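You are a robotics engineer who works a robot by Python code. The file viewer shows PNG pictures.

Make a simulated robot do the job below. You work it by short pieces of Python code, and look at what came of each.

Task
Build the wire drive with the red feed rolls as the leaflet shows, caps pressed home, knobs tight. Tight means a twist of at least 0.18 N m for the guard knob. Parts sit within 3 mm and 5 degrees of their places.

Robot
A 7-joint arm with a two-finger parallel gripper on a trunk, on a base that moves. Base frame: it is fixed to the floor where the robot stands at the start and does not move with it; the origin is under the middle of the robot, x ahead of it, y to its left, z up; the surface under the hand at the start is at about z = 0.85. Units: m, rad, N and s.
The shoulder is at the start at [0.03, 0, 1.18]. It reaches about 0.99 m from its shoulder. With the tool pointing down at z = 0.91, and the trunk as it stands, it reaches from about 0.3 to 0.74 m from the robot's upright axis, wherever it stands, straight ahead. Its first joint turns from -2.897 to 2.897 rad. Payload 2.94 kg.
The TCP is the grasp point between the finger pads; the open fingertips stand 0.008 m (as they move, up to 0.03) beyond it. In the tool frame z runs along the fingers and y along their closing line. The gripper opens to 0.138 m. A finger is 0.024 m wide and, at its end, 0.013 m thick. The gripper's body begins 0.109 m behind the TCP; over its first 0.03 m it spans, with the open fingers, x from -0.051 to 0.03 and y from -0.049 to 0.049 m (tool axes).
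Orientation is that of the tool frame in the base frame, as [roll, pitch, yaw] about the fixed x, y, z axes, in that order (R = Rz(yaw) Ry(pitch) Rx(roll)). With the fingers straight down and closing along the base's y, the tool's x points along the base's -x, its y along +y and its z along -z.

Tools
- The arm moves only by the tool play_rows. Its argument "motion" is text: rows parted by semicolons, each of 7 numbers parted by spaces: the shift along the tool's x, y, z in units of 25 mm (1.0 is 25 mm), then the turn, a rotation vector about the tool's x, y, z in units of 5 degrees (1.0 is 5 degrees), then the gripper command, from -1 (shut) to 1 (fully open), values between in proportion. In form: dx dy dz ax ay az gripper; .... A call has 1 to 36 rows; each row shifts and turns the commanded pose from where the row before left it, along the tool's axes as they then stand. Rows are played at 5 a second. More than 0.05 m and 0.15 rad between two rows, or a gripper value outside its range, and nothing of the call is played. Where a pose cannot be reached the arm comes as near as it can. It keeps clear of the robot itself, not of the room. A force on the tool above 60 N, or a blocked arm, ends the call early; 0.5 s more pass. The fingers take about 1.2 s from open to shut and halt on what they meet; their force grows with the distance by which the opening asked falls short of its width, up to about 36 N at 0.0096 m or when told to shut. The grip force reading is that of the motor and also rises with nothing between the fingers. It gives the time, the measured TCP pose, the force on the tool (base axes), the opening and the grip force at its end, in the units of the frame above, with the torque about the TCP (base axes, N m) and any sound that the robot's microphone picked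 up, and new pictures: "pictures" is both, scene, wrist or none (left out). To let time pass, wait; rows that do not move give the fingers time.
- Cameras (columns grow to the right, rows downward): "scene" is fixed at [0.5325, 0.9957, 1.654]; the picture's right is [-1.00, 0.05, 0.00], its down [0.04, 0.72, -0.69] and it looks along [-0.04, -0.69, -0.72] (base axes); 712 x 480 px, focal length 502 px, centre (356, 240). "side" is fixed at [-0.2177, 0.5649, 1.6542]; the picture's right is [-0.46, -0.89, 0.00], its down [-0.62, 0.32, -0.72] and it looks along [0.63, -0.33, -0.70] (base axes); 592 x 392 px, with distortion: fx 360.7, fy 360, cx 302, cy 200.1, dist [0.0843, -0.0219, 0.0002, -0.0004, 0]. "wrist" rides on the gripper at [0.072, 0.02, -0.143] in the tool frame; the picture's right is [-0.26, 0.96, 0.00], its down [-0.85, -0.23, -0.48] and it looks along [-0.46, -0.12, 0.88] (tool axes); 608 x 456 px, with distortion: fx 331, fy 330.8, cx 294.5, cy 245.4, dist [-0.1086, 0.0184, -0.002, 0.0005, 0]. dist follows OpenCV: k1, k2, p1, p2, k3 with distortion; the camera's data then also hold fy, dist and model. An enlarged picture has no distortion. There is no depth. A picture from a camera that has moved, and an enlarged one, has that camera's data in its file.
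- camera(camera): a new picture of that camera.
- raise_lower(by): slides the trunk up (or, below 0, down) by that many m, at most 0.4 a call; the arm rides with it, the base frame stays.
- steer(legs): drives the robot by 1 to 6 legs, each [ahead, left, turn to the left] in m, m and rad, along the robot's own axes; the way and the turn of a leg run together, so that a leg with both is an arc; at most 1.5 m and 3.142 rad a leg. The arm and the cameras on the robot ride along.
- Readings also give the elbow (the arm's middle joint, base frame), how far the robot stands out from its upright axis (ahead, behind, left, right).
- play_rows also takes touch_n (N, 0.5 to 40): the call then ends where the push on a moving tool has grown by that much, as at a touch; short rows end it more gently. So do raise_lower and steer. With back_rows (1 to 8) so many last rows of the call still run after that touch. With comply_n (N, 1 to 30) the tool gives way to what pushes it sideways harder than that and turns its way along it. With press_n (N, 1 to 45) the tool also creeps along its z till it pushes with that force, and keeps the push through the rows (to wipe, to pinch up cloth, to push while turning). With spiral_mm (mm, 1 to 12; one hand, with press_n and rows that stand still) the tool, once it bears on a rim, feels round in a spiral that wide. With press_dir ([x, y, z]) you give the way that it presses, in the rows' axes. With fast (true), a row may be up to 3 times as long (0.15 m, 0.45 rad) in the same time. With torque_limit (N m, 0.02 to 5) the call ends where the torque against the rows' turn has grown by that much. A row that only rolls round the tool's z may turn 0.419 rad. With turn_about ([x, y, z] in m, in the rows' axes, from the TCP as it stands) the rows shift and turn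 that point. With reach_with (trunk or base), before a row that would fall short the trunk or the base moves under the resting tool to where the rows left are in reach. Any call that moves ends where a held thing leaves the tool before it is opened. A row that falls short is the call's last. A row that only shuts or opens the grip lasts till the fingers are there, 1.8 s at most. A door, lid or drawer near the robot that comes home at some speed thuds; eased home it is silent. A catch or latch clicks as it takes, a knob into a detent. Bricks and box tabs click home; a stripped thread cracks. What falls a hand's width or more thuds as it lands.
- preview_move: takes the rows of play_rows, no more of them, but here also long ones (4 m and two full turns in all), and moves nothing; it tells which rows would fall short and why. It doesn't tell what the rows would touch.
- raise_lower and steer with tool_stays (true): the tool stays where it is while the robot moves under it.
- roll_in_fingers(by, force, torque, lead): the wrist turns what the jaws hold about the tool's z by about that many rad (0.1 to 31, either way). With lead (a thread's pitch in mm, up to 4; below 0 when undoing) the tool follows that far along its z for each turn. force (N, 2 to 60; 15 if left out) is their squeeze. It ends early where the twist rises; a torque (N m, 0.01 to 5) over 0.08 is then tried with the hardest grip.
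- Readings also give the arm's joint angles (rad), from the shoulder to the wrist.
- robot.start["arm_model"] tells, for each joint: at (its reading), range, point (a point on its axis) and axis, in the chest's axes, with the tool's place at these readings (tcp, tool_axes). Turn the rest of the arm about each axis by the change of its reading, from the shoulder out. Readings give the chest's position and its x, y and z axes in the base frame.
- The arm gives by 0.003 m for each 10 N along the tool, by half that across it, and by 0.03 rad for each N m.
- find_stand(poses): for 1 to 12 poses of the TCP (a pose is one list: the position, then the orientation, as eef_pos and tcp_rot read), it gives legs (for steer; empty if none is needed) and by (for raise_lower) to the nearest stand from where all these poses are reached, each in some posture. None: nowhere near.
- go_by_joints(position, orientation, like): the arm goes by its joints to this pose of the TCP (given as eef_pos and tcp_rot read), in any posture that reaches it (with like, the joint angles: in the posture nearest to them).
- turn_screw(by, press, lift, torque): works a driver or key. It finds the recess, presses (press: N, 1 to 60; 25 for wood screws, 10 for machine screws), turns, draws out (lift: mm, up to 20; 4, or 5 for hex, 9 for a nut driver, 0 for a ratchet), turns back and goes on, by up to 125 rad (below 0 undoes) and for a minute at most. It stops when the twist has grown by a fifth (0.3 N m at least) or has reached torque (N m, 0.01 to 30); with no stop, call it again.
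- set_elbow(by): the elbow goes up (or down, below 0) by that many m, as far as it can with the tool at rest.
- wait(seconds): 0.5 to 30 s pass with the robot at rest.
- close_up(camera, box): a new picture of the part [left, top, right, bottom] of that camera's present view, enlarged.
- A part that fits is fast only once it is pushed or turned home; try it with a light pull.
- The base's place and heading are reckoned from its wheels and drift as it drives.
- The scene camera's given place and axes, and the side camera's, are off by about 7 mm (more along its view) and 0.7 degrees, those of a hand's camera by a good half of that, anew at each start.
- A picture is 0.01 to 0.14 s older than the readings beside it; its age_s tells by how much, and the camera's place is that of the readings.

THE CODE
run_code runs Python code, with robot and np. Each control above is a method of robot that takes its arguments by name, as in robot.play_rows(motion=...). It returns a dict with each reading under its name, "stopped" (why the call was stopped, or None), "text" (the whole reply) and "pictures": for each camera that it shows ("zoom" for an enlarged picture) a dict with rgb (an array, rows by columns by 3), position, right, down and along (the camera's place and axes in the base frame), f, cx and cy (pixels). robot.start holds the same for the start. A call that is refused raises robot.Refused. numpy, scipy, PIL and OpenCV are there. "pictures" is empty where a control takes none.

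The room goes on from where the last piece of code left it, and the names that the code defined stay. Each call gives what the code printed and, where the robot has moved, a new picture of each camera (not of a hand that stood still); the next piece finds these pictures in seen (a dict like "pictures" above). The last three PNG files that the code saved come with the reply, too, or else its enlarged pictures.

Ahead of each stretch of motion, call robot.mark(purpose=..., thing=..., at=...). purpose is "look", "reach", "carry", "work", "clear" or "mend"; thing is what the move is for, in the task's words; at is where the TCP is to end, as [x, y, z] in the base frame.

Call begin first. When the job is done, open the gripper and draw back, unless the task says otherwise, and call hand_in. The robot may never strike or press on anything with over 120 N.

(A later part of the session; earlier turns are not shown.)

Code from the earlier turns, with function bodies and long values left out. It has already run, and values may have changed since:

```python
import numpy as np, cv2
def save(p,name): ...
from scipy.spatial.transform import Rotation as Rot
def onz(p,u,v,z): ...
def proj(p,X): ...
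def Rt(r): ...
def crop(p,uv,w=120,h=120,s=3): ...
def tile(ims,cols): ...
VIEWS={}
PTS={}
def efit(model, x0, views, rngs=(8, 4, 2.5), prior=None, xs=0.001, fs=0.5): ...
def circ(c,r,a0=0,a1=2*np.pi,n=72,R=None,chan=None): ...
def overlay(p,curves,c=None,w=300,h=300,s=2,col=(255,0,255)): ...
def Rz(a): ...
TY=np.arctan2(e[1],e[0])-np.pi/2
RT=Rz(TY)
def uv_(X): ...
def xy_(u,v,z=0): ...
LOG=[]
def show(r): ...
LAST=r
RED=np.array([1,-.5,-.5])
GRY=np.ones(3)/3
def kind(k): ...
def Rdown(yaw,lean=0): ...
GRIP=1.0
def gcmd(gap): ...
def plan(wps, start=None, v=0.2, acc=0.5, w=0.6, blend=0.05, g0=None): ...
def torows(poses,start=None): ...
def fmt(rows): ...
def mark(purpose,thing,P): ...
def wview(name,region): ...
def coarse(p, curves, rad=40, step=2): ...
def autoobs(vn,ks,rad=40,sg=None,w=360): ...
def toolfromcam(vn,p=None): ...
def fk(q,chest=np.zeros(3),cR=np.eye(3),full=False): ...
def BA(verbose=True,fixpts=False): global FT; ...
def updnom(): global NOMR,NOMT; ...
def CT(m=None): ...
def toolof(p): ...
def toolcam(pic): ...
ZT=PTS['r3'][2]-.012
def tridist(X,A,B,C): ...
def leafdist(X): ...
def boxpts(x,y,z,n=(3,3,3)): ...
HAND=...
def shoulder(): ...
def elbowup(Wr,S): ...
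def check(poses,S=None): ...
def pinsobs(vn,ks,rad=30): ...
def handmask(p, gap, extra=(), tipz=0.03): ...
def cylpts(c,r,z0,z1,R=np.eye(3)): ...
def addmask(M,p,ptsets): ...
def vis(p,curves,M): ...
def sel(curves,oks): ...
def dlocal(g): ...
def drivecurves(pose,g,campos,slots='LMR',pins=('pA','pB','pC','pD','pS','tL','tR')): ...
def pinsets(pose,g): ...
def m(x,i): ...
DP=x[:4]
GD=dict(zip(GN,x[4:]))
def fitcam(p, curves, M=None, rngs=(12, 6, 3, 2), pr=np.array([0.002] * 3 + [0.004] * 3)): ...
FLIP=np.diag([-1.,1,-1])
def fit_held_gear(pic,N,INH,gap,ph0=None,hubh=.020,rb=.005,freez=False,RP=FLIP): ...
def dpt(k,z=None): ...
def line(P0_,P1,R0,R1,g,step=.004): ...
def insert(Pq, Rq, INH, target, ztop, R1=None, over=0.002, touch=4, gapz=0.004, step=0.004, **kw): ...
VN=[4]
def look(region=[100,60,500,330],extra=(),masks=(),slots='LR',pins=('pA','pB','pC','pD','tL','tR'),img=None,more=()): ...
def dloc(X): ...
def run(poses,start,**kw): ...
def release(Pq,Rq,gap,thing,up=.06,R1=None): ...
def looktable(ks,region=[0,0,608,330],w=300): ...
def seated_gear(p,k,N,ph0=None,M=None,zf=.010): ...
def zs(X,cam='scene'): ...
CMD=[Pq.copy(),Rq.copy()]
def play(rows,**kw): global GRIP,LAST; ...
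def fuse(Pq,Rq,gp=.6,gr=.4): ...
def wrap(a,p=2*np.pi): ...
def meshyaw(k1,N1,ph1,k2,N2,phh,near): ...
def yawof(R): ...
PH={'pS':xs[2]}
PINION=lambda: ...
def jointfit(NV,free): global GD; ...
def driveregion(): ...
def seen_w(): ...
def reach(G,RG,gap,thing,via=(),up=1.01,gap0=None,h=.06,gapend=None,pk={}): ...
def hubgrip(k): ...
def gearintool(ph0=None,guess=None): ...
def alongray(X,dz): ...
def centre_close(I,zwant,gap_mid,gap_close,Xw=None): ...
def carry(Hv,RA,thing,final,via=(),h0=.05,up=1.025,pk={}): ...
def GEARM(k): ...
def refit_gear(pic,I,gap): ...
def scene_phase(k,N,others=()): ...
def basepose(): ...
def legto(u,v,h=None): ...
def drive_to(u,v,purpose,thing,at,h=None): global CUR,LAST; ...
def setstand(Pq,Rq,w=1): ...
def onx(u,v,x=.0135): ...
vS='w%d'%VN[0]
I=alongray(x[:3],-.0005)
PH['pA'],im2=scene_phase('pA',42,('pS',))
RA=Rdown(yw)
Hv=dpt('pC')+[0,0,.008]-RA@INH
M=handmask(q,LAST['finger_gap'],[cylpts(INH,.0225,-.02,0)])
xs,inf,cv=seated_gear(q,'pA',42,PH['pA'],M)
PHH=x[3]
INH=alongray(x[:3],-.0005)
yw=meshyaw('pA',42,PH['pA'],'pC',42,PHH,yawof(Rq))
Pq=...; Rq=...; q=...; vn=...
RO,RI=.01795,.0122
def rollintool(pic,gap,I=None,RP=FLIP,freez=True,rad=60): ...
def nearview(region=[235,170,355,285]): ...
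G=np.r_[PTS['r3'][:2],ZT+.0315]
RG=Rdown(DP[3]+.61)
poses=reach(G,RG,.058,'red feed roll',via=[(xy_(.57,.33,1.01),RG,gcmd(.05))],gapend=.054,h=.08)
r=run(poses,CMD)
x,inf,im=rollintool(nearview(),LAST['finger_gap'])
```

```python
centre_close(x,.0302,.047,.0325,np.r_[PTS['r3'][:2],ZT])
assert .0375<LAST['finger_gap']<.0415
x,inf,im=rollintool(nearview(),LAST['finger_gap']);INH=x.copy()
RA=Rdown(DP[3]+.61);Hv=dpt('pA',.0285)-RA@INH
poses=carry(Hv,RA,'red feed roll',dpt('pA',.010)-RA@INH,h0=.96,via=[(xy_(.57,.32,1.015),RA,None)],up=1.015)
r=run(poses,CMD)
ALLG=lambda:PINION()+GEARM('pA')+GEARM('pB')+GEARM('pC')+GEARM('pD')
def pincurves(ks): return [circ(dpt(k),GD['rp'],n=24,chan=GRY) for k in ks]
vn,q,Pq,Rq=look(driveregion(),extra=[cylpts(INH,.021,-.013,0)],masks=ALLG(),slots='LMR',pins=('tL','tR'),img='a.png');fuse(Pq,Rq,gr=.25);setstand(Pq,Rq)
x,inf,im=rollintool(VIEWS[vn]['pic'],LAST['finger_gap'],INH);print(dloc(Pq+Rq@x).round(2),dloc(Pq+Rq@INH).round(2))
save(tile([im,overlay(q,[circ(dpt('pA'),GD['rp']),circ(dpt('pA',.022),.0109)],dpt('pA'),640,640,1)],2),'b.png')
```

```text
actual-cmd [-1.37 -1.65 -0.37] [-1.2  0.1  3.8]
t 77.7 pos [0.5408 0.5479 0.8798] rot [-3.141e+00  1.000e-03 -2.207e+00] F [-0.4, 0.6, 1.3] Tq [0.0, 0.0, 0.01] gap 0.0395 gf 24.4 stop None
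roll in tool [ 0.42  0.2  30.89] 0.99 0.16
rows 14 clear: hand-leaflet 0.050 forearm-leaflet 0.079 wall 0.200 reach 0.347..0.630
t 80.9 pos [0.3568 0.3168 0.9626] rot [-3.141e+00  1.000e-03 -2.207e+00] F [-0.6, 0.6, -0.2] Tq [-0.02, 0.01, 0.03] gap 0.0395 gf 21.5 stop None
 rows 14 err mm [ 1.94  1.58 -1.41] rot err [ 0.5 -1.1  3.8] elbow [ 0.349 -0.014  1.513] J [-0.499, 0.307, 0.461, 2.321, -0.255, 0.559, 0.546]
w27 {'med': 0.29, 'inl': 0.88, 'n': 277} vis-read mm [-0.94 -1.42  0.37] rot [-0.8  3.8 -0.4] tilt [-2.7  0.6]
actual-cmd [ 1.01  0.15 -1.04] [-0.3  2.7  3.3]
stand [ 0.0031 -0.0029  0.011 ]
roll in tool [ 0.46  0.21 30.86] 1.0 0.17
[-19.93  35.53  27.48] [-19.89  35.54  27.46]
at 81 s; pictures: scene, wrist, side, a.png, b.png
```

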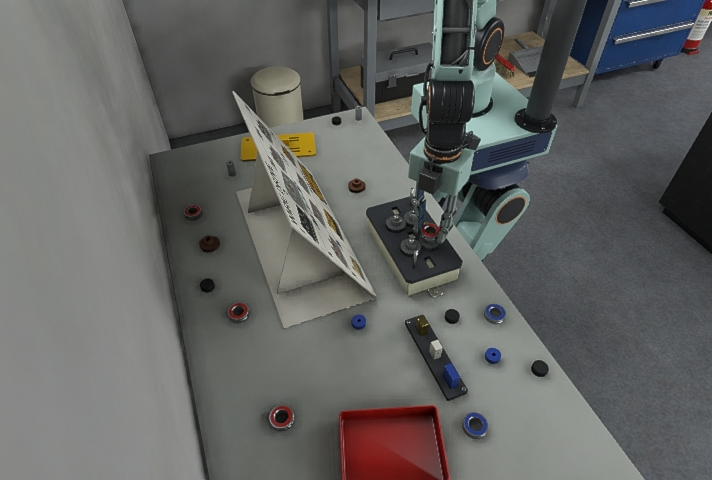

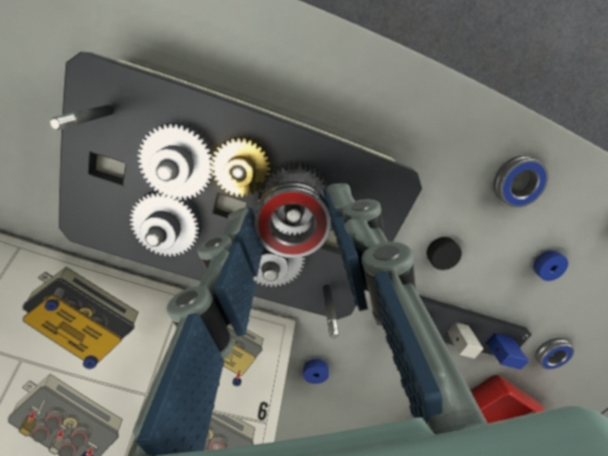

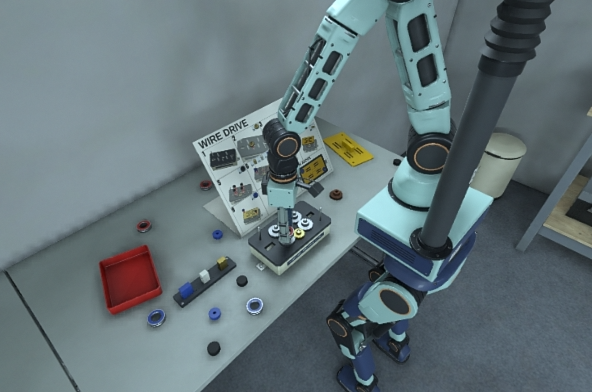

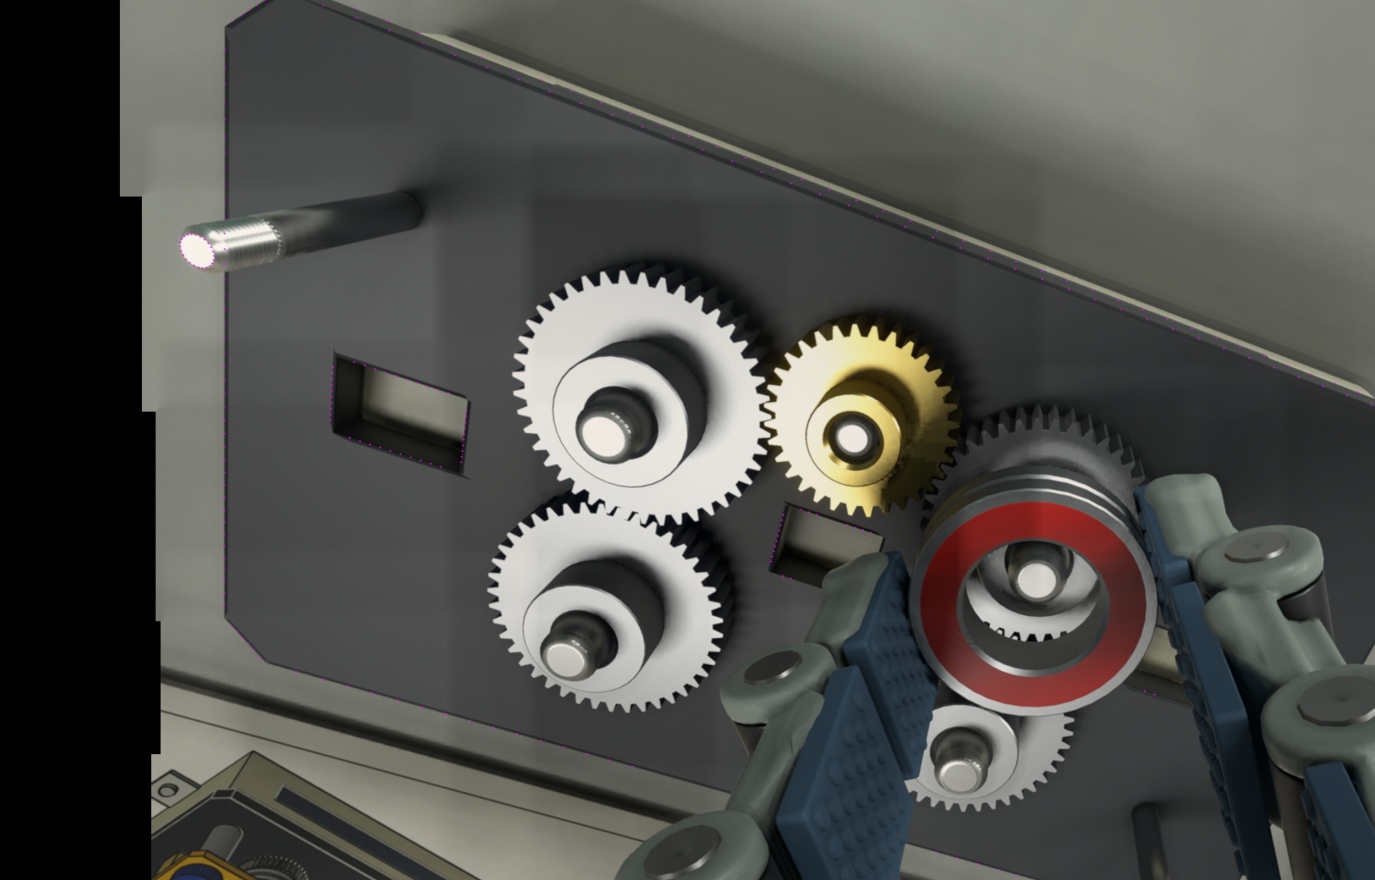

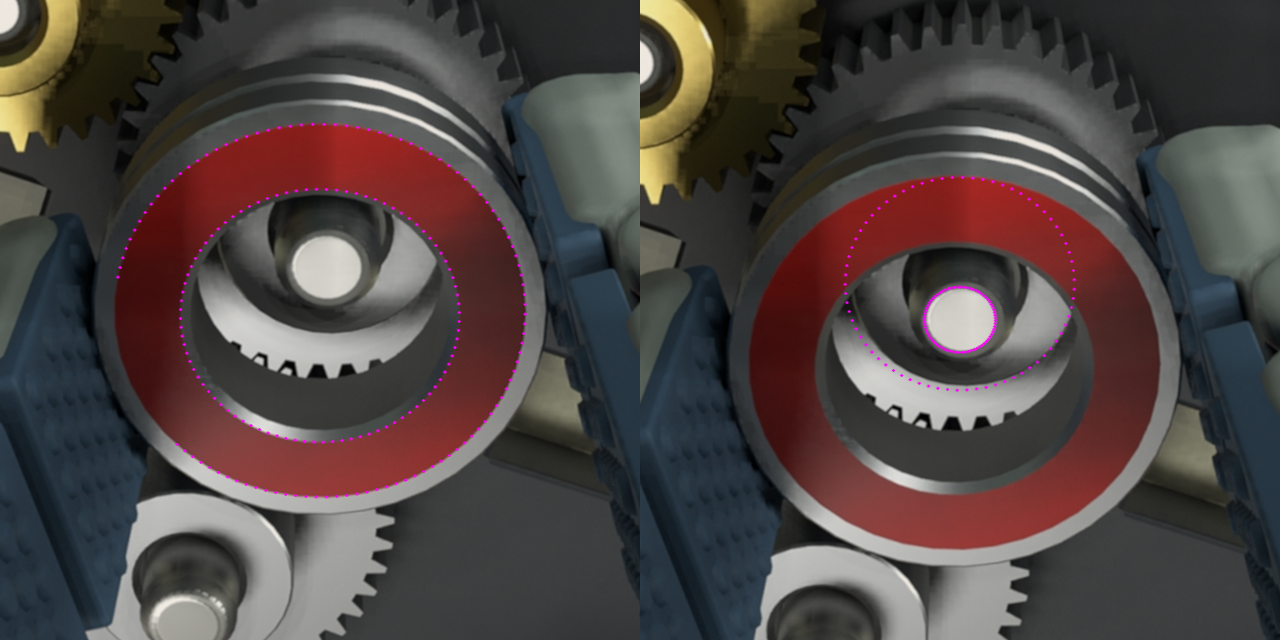

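```python
INH=x.copy()
r=insert(Pq,Rq,INH,dpt((-.0210,.0360,.010)),dpt('pA',.022)[2],touch=7,over=.0015,gapz=.0025,step=.003)
vn,q,Pq,Rq=look(driveregion(),extra=[cylpts(INH,.021,-.013,0)],masks=ALLG(),slots='LMR',pins=('tL','tR'))
x,inf,im=rollintool(VIEWS[vn]['pic'],LAST['finger_gap'],INH);print(dloc(Pq+Rq@x).round(2))
save(tile([im,crop(zs(dpt('pA')),(356,240),320,320,2)],2),'a.png')
```

```text
t 83.0 pos [0.3562 0.3165 0.9453] rot [-3.141e+00  1.000e-03 -2.207e+00] F [-0.4, -0.8, 0.0] Tq [-0.03, -0.01, 0.02] gap 0.0395 gf 21.4 stop None
went down 17.3 of 17.5 mm to seat
w28 {'med': 0.28, 'inl': 0.99, 'n': 272} vis-read mm [-0.82 -0.75 -0.42] rot [-0.6  3.5 -0.3] tilt [-2.4  0.7]
roll in tool [ 0.46  0.2  30.91] 1.0 0.24
[-20.84  35.57   9.34]
at 83 s; pictures: scene, wrist, side, a.png
```

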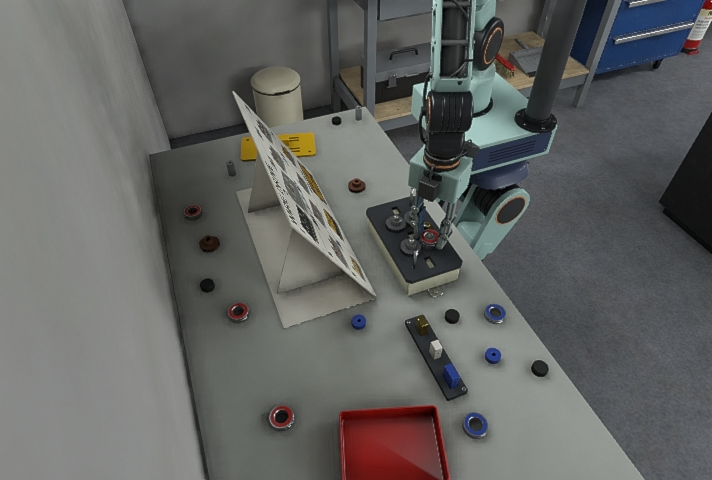

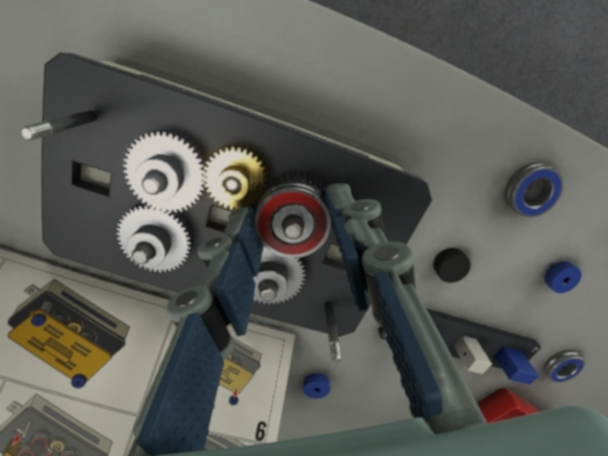

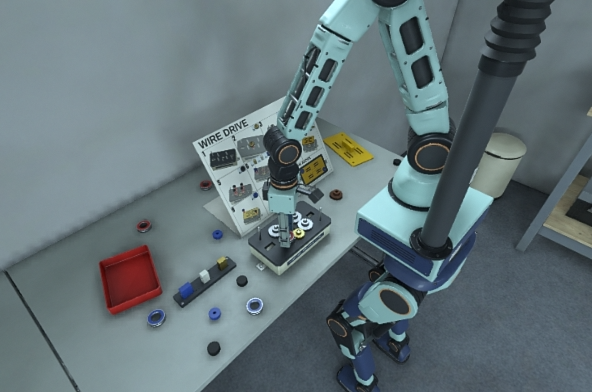

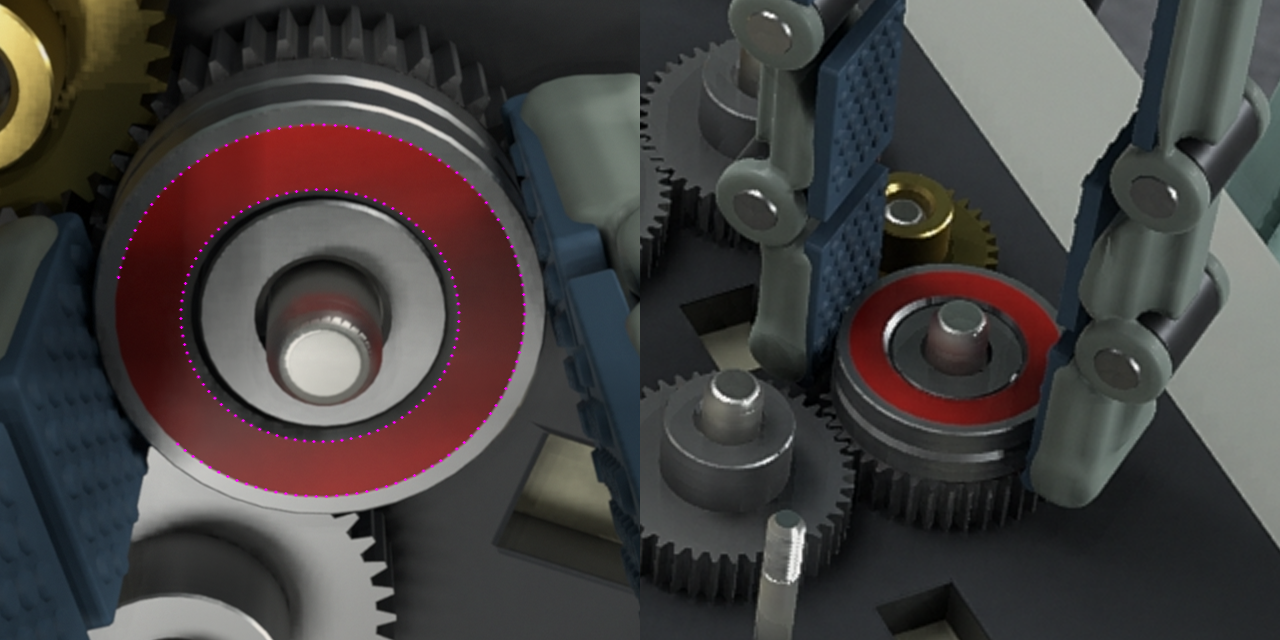

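```python
WALL=.949
def check(poses,S=None,start=None):
    S=shoulder() if S is None else S;dl=df=dw=9;Ls=[];pp=[]
    for (P0_,R0_,g0),(P1,R1,g1) in zip([(CMD[0],CMD[1],0)]+poses[:-1],poses): pp+=[((P0_+P1)/2,R1),(P1,R1)]
    for P,R in pp:
        X=P+HAND@R.T;d=leafdist(X).min()
        if d<dl: dl=d;at=uv_(P).round(3)
        dw=min(dw,WALL-(X@RT)[:,0].max());Wr=P-R[:,2]*.272;E,L=elbowup(Wr,S);Ls.append(L)
        if E is not None: df=min(df,leafdist(Wr+np.linspace(0,1,20)[:,None]*(E-Wr)).min()-.045)
    print('rows %d clear: hand-leaflet %.3f at %s forearm-leaflet %.3f wall %.3f reach %.3f..%.3f'%(len(poses),dl,at,df,dw,min(Ls),max(Ls)))
    return dl,df,dw,min(Ls),max(Ls)
def prev(poses): print(robot.preview_move(motion=fmt(torows(poses,CMD)))['text'])
print(uv_(shoulder()))
G=np.r_[PTS['r1'][:2],ZT+.0315];RG=Rdown(TY-.05)
wp=[(np.r_[CMD[0][:2],1.02],CMD[1],gcmd(.046)),(xy_(.64,-.02,1.19),Rdown(TY+.2),gcmd(.05)),(xy_(.80,-.12,1.19),RG,gcmd(.055)),(np.r_[G[:2],1.03],RG,gcmd(.058)),(G,RG,gcmd(.054))]
poses=plan(wp,start=CMD,acc=.35,blend=.07,g0=gcmd(.046));c=check(poses);prev(poses)
```

```text
[ 0.23287277 -0.09265     1.1807    ]
rows 26 clear: hand-leaflet 0.040 at [ 0.875 -0.151  0.881] forearm-leaflet 0.058 wall 0.021 reach 0.345..0.649
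every row is in reach
at 83 s; pictures: scene, wrist, side
```

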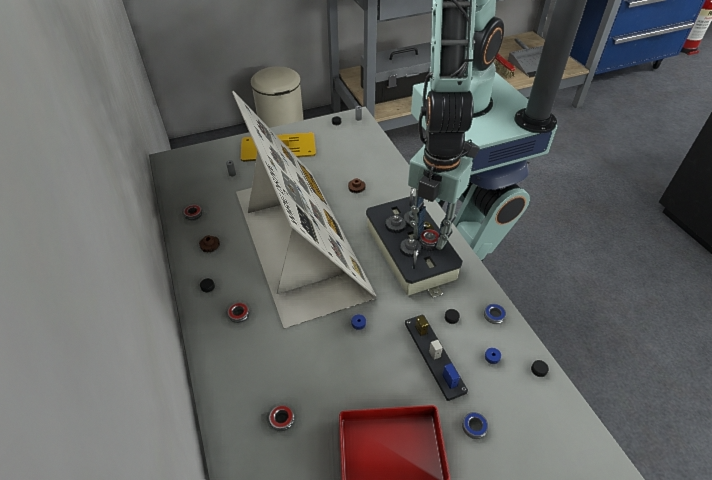

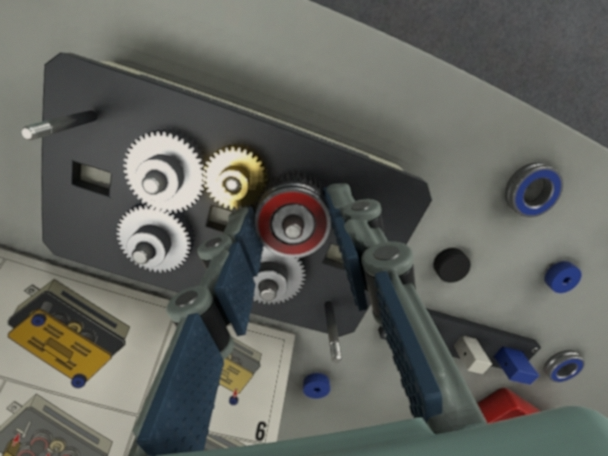

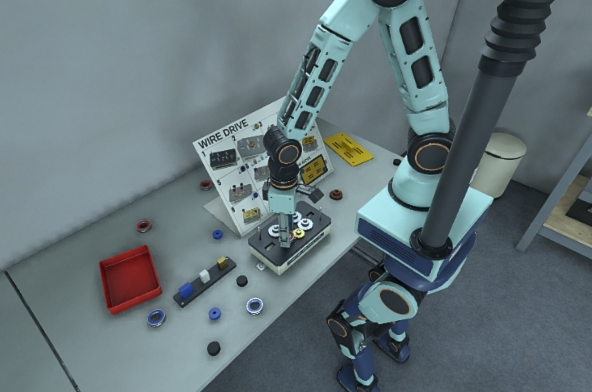

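```python
r=release(CMD[0],CMD[1],.046,'red feed roll');show(r)
mark('reach','red feed roll',G);r=run(poses,CMD)
x,inf,im=rollintool(nearview(),LAST['finger_gap']);save(im,'a.png')
```

```text
t 83.6 pos [0.3562 0.3165 0.9452] rot [-3.141e+00  1.000e-03 -2.207e+00] F [0.4, 0.4, 0.2] Tq [0.01, 0.0, 0.03] gap 0.046 gf 0.0 stop None
t 89.3 pos [0.8723 0.1405 0.8821] rot [ 3.14  0.   -2.87] F [0.7, -0.3, -0.2] Tq [0.02, 0.0, 0.05] gap 0.0537 gf 0.0 stop None
 rows 26 err mm [-0.47  0.51  1.31] rot err [ 1.5  0.4 -2. ] elbow [ 0.567 -0.134  1.318] J [0.131, 1.084, 0.08, 1.075, -0.084, 0.986, 0.002]
roll in tool [-1.4  -1.17 33.06] 1.0 0.16
at 89 s; pictures: scene, wrist, side, a.png
```

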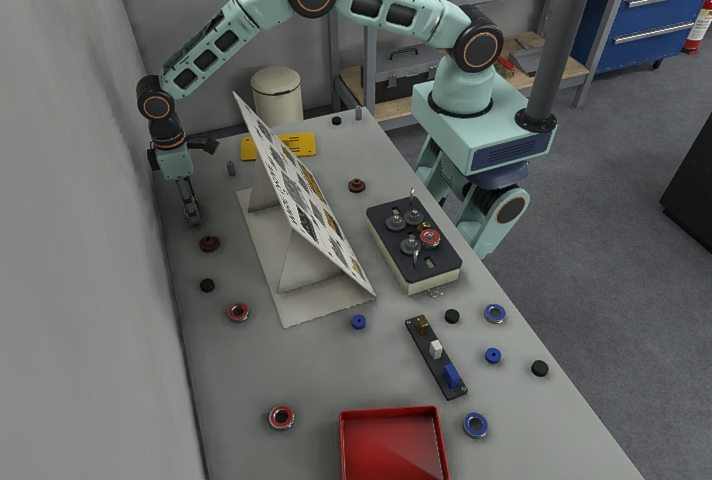

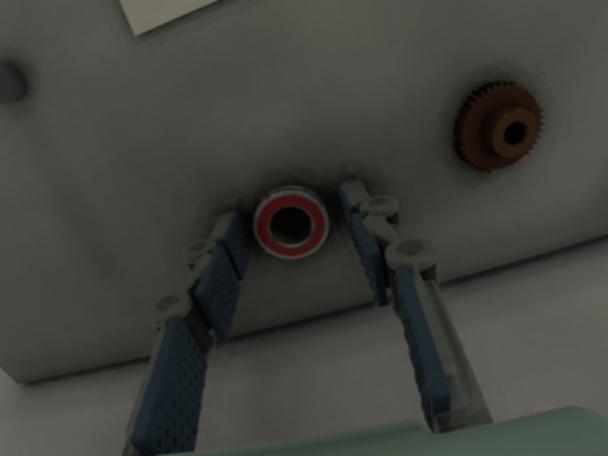

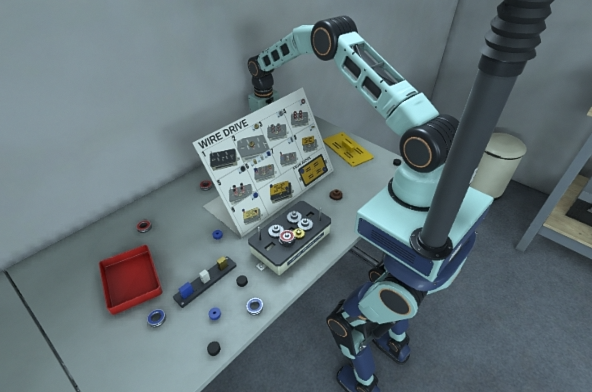

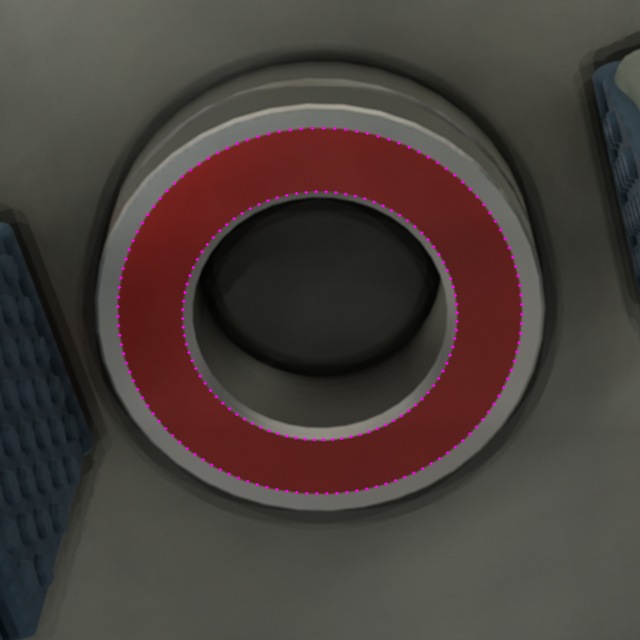

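```python
centre_close(x,.0302,.047,.0325,np.r_[PTS['r1'][:2],ZT])
assert .0375<LAST['finger_gap']<.0415
x,inf,im=rollintool(nearview(),LAST['finger_gap']);INH=x.copy()
RA=Rdown(DP[3]-.80);Hv=dpt('pB',.0285)-RA@INH
poses=carry(Hv,RA,'red feed roll',dpt('pB',.010)-RA@INH,h0=1.03,via=[(xy_(.80,-.12,1.195),CMD[1],None),(xy_(.64,-.03,1.195),Rdown(TY-.3),None)],up=1.04,pk=dict(blend=.07));prev(poses)
r=run(poses,CMD)
def ROLLM(k): return [cylpts(dpt(k,0),.021,0,.023)]
vn,q,Pq,Rq=look(driveregion(),extra=[cylpts(INH,.021,-.013,0)],masks=ALLG()+ROLLM('pA'),slots='LMR',pins=('tL','tR'));fuse(Pq,Rq,gr=.25);setstand(Pq,Rq)
x,inf,im=rollintool(VIEWS[vn]['pic'],LAST['finger_gap'],INH);print(dloc(Pq+Rq@x).round(2),dloc(Pq+Rq@INH).round(2))
save(tile([im,overlay(q,[circ(dpt('pB'),GD['rp']),circ(dpt((-.0206,-.0359,.022)),.0109)],dpt('pB'),640,640,1)],2),'b.png')
```

```text
actual-cmd [-1.67  0.73  1.56] [ 1.5  0.4 -2. ]
t 90.0 pos [0.8744 0.1392 0.8799] rot [-3.141  0.    -2.87 ] F [0.3, -0.4, 3.1] Tq [-0.1, -0.01, 0.02] gap 0.0396 gf 23.3 stop None
roll in tool [ 0.09  0.19 30.85] 1.0 0.14
rows 25 clear: hand-leaflet 0.041 at [ 0.876 -0.152  0.882] forearm-leaflet 0.059 wall 0.020 reach 0.294..0.650
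every row is in reach
t 97.3 pos [0.3766 0.246  0.9626] rot [ 3.139e+00 -2.000e-03  2.666e+00] F [0.9, -0.1, -0.9] Tq [0.02, -0.02, -0.02] gap 0.0396 gf 22.2 stop None
 rows 25 err mm [-0.74 -1.67 -1.38] rot err [3.2 0.6 3.6] elbow [ 0.366 -0.088  1.522] J [0.195, 0.316, 1.037, 2.498, -0.541, 0.541, 2.093]
w31 {'med': 0.36, 'inl': 0.99, 'n': 219} vis-read mm [ 0.25 -0.3  -0.79] rot [ 2.5 -0.6 -1.4] tilt [1.9 5.4]
actual-cmd [-0.49 -1.97 -2.17] [ 5.7 -0.   2.1]
stand [ 0.0032 -0.003   0.0106]
roll in tool [-0.04  0.19 31.13] 1.0 0.19
[-21.78 -37.34  26.05] [-21.87 -37.25  26.34]
at 97 s; pictures: scene, wrist, side, b.png
```

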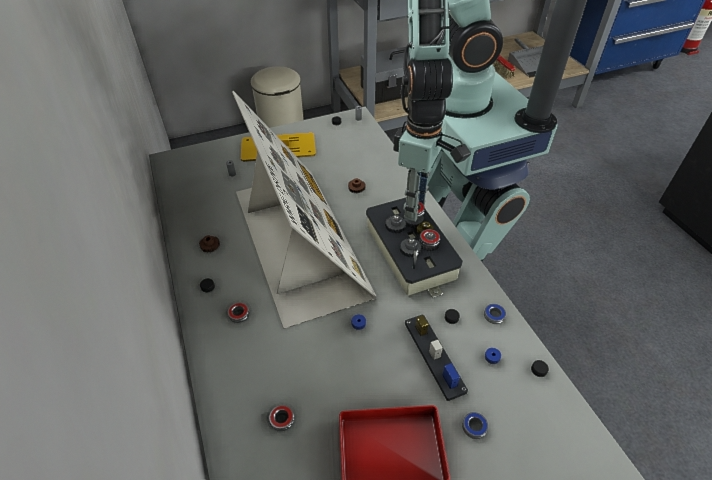

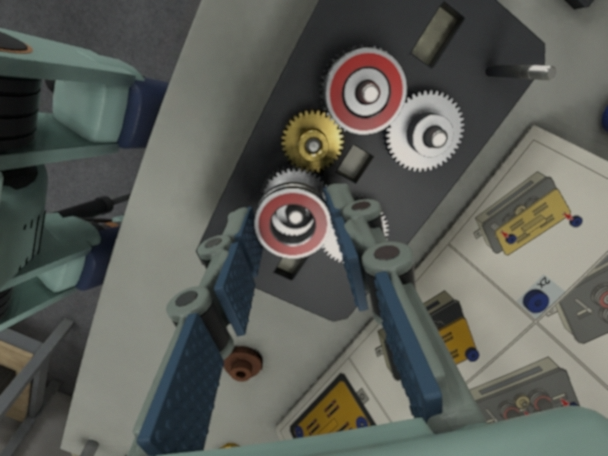

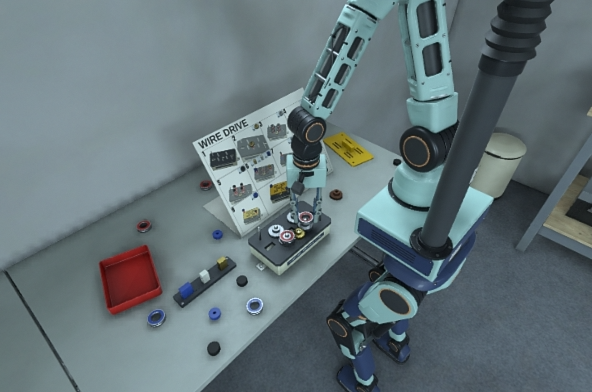

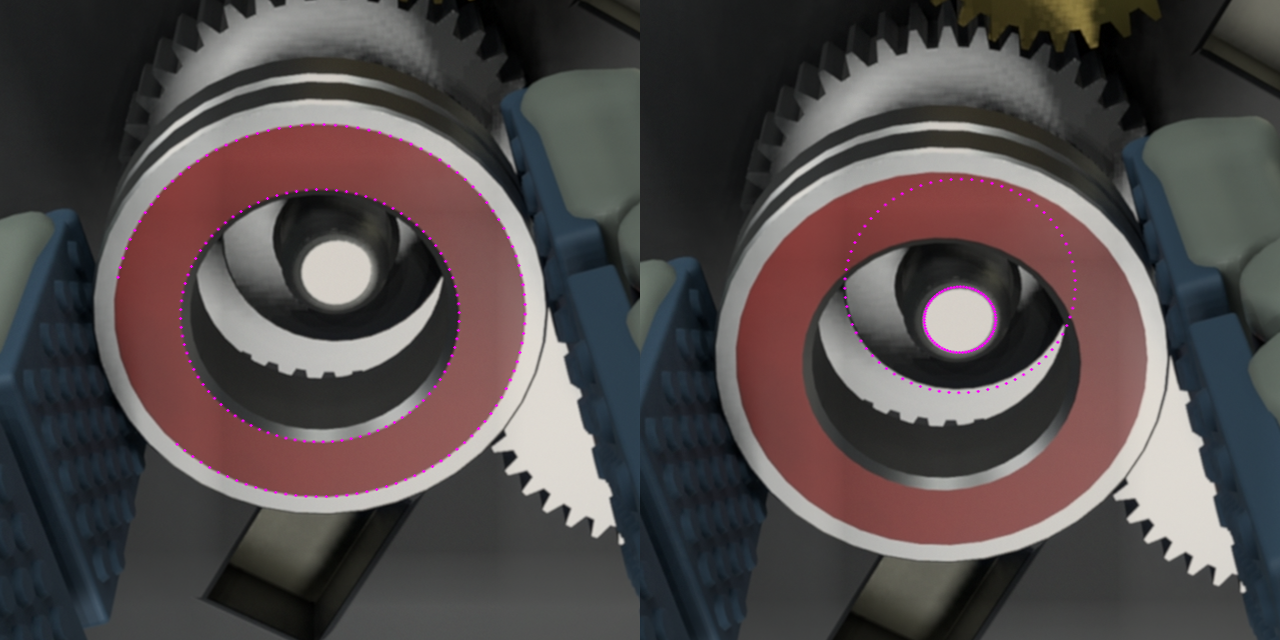

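```python
INH=alongray(x,-.0003)
r=insert(Pq,Rq,INH,dpt((-.0207,-.0359,.010)),dpt('pB',.0215)[2],touch=7,over=.0012,gapz=.002,step=.003)
vn,q,Pq,Rq=look(driveregion(),extra=[cylpts(INH,.021,-.013,0)],masks=ALLG()+ROLLM('pA'),slots='LMR',pins=('tL','tR'))
x,inf,im=rollintool(VIEWS[vn]['pic'],LAST['finger_gap'],INH);print(dloc(Pq+Rq@x).round(2))
save(tile([im,crop(zs(dpt('pB'),'side'),(296,196),214,214,3)],2),'a.png')
```

```text
t 99.0 pos [0.3787 0.2495 0.9557] rot [ 3.139e+00 -3.000e-03  2.666e+00] F [0.1, 0.4, -0.7] Tq [-0.02, 0.03, 0.0] gap 0.0396 gf 22.5 stop stopped in row 6: the force on the tool changed by as much as was asked; the commanded pose now lies on the row's line, as far along as the tool got
went down 6.9 of 16.4 mm to seat
w32 {'med': 0.38, 'inl': 1.0, 'n': 215} vis-read mm [-0.12 -0.4  -0.31] rot [ 2.4 -0.8 -0.6] tilt [1.3 6. ]
roll in tool [ 0.31  0.43 30.  ] 0.75 0.67
[-19.11 -34.34  20.77]
at 99 s; pictures: scene, wrist, side, a.png
```

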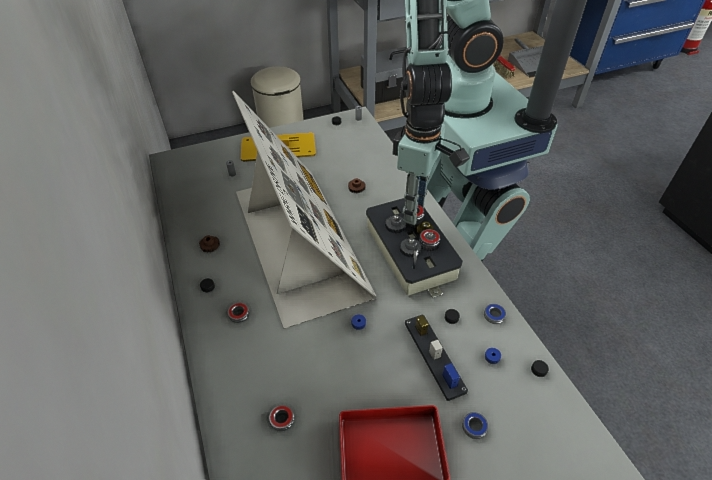

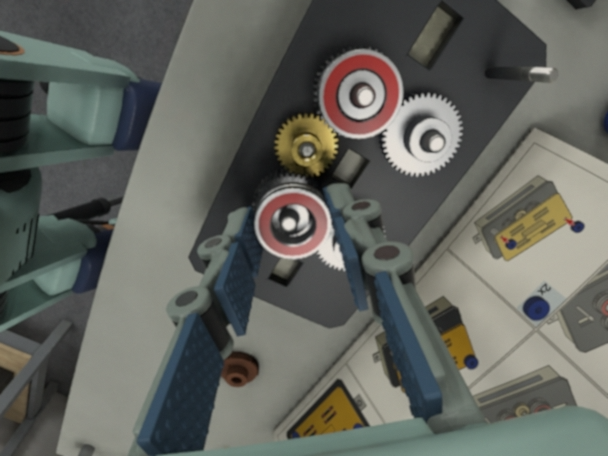

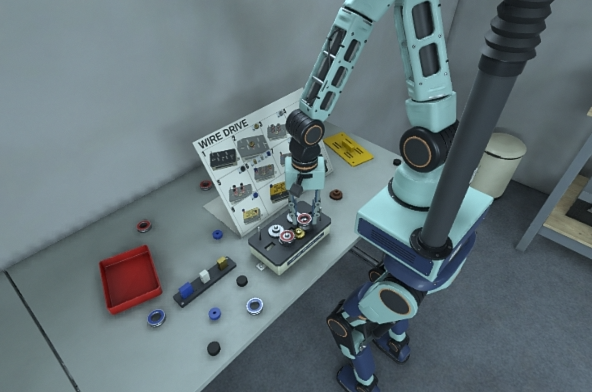

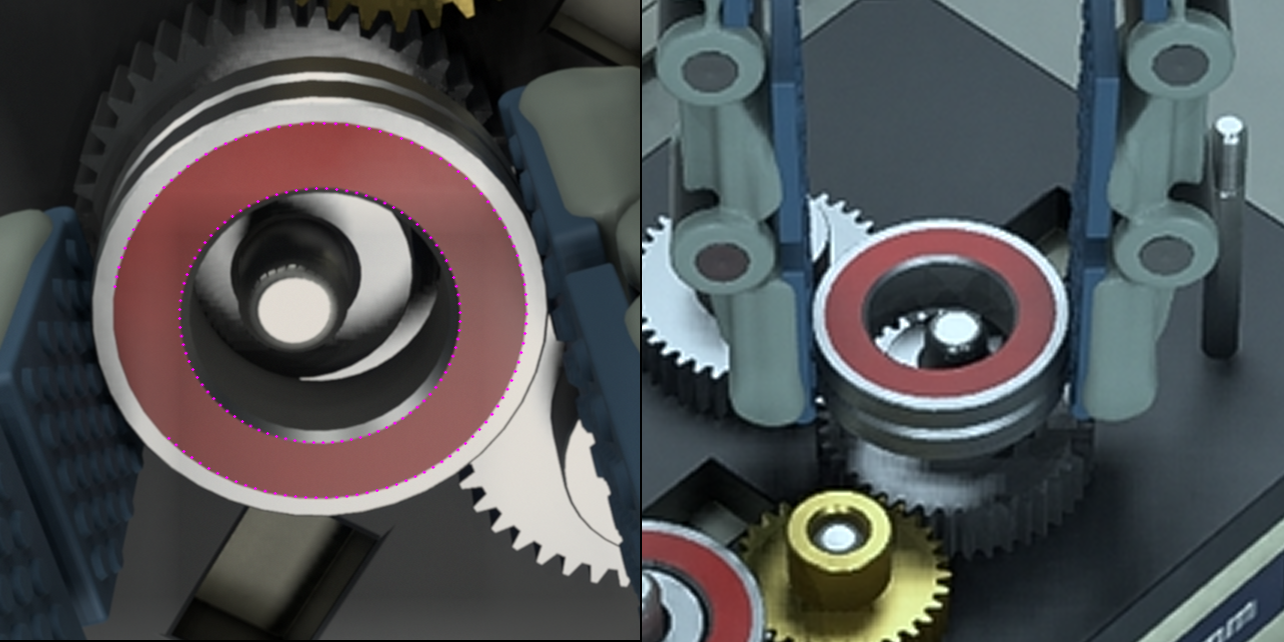

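```python
def rollfull(pic,gap,I,RP0=FLIP):
    q=toolcam(pic);M=handmask(pic,gap+.001,tipz=.029)
    def m0(x):
        RP=Rot.from_rotvec([x[3],x[4],0]).as_matrix()@RP0
        return [circ(np.array(x[:3])+RP@[0,0,.012],RO,R=RP,n=120,chan=RED),circ(np.array(x[:3])+RP@[0,0,.012],RI,R=RP,n=90,chan=-RED)]
    x0=np.r_[I,0,0];oks=vis(q,m0(x0),M);x,inf=efit(lambda x,i:sel(m0(x),oks),x0,[q],rngs=(10,5,2.5),prior=np.array([.003,.003,.003,.01,.1]))
    print('roll in tool',(x*1000).round(2),round(inf['inl'],2),round(inf['med'],2));return x,Rot.from_rotvec([x[3],x[4],0]).as_matrix()@RP0
for n in('w27','w28','w31','w32'): xx,RP=rollfull(VIEWS[n]['pic'],.0396,INH)
print(dloc(Pq+Rq@xx[:3]),Rz(DP[3]).T@Rq@RP[:,2])
for l in LOG[-4:]: print(l['time'],l['eef_pos'],l['joint angles'],l['chest position'],l['elbow'])
```

```text
roll in tool [ 0.45  0.19 30.88  1.52 -0.3 ] 1.0 0.18
roll in tool [ 0.32  0.2  31.1  -1.97 -5.53] 1.0 0.16
roll in tool [-1.000e-02  2.200e-01  3.109e+01 -1.880e+00  1.000e+00] 1.0 0.19
roll in tool [ 0.06  0.12 30.35 24.89 -7.94] 0.99 0.2
[-19.1586586  -34.72278981  20.41586916] [0.01096553 0.01704763 0.99979455]
89.3 [0.8723, 0.1405, 0.8821] [0.131, 1.084, 0.08, 1.075, -0.084, 0.986, 0.002] [0.2164, -0.0181, 1.1811] [0.575, 0.0582, 1.3179]
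90.0 [0.8744, 0.1392, 0.8799] [0.133, 1.094, 0.08, 1.063, -0.084, 0.99, 0.0] [0.2163, -0.0182, 1.1811] [0.5753, 0.0558, 1.3155]
97.3 [0.3766, 0.246, 0.9626] [0.195, 0.316, 1.037, 2.498, -0.541, 0.541, 2.093] [0.2165, -0.0181, 1.1814] [0.3701, 0.0381, 1.5223]
99.0 [0.3787, 0.2495, 0.9557] [0.148, 0.34, 0.99, 2.491, -0.579, 0.529, 2.126] [0.2166, -0.0181, 1.1813] [0.3769, 0.0432, 1.5157]
at 99 s; pictures: none, as the robot has not moved
```

```python
TG=dpt((-.0207,-.0359,.010));I2=xx[:3].copy()
mark('mend','red feed roll',TG-Rq@I2)
A=np.r_[TG[:2],dpt('pB',.0235)[2]]-Rq@I2
r=play(torows([(Pq+[0,0,.0025],Rq,GRIP),(A,Rq,GRIP),(A,Rq,GRIP)],start=(Pq,Rq)));show(r);print(r['joint angles'])
vn,q,Pq,Rq=look(driveregion(),extra=[cylpts(INH,.021,-.013,0)],masks=ALLG()+ROLLM('pA'),slots='LMR',pins=('tL','tR'))
xx,RP=rollfull(VIEWS[vn]['pic'],.0396,INH);print(dloc(Pq+Rq@xx[:3]),dloc(TG))
```

```text
t 99.7 pos [0.3782 0.2464 0.9586] rot [ 3.139e+00 -2.000e-03  2.666e+00] F [0.3, 0.1, -0.4] Tq [0.02, -0.02, 0.0] gap 0.0396 gf 22.5 stop None
[0.171, 0.325, 1.012, 2.496, -0.555, 0.534, 2.105]
w33 {'med': 0.39, 'inl': 1.0, 'n': 218} vis-read mm [-0.7   0.52  0.39] rot [ 2.7 -0.7 -1.1] tilt [2.  5.6]
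roll in tool [ 0.08  0.14 30.34 23.25 -4.86] 0.99 0.18
[-20.83985699 -36.43725496  24.02065218] [-20.7 -35.9  10. ]
at 100 s; pictures: scene, wrist, side, 835_zoom.png, 836_zoom.png, 837_zoom.png
```

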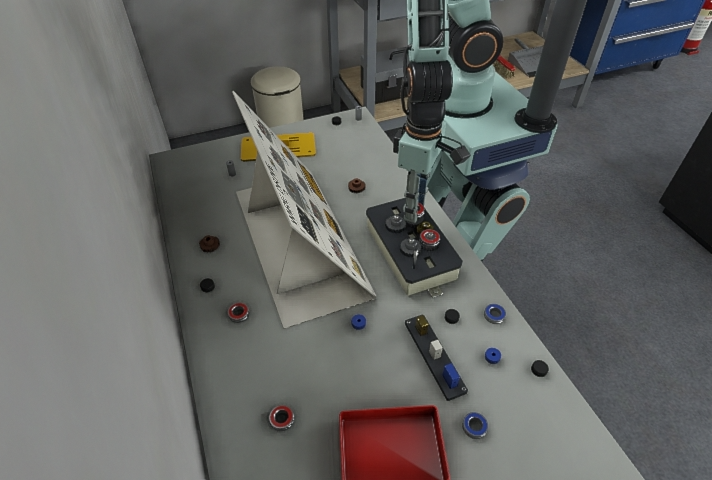

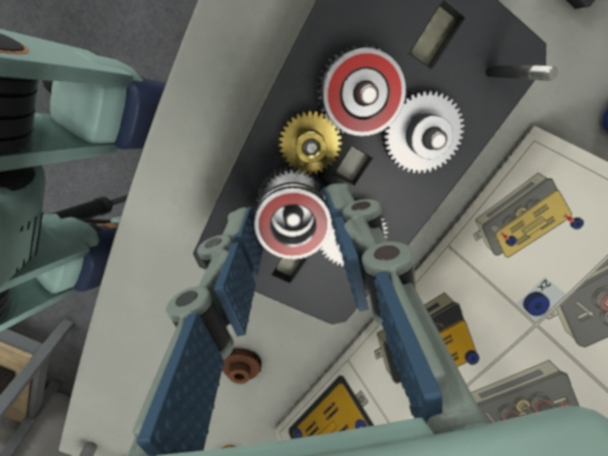

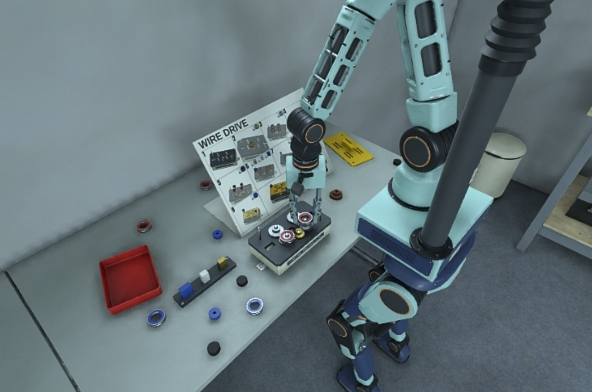

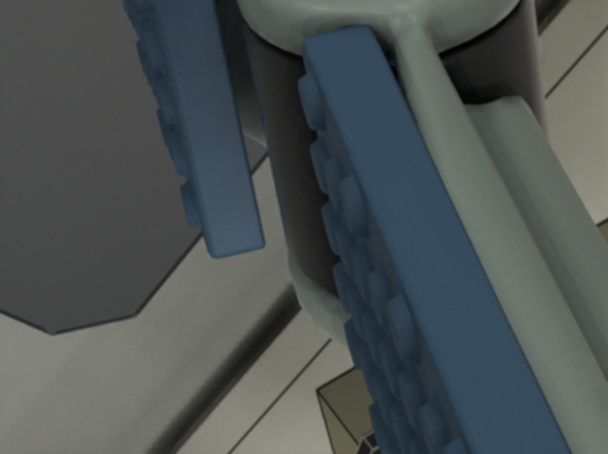

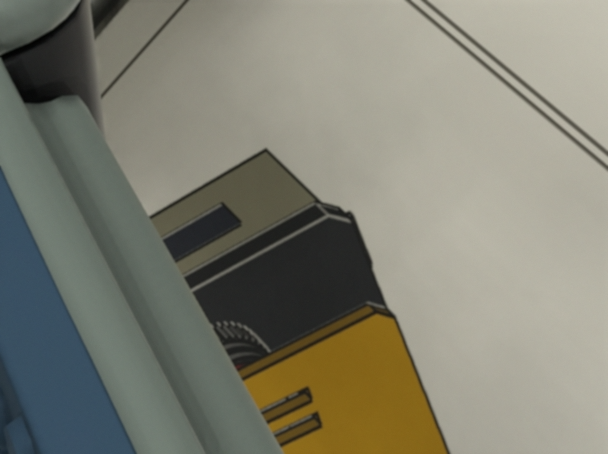

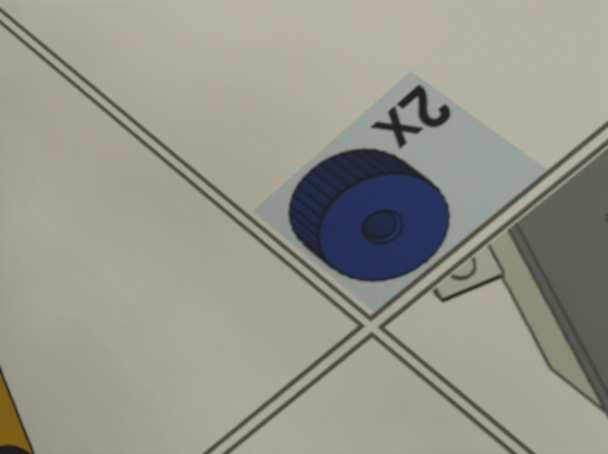

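```python
mark('carry','red feed roll',TG-Rq@xx[:3])
r=play(torows(line(Pq,Pq-[0,0,.0148],Rq,Rq,GRIP,.003),start=(Pq,Rq)),touch_n=7);show(r);print(r['joint angles'])
vn,q,Pq,Rq=look(driveregion(),extra=[cylpts(INH,.021,-.013,0)],masks=ALLG()+ROLLM('pA'),slots='LMR',pins=('tL','tR'))
xx,RP=rollfull(VIEWS[vn]['pic'],.0396,INH);print(dloc(Pq+Rq@xx[:3]),dloc(TG))
save(tile([crop(q,proj(q,dpt('pB',.022)),640,640,1),crop(zs(dpt('pB'),'side'),(296,196),214,214,3)],2),'a.png')
```

```text
t 101.1 pos [0.3773 0.246  0.9441] rot [ 3.139e+00 -2.000e-03  2.666e+00] F [0.0, -0.4, -1.2] Tq [0.05, 0.01, 0.04] gap 0.0396 gf 22.6 stop None
[0.093, 0.361, 0.929, 2.505, -0.632, 0.496, 2.173]
w34 {'med': 0.44, 'inl': 0.99, 'n': 216} vis-read mm [0.07 0.22 0.55] rot [ 2.7 -0.2 -1.1] tilt [1.5 5.7]
roll in tool [-0.04  0.12 30.39 20.85 -9.1 ] 0.99 0.19
[-21.13481133 -37.16040164   9.63643788] [-20.7 -35.9  10. ]
at 101 s; pictures: scene, wrist, side, a.png
```

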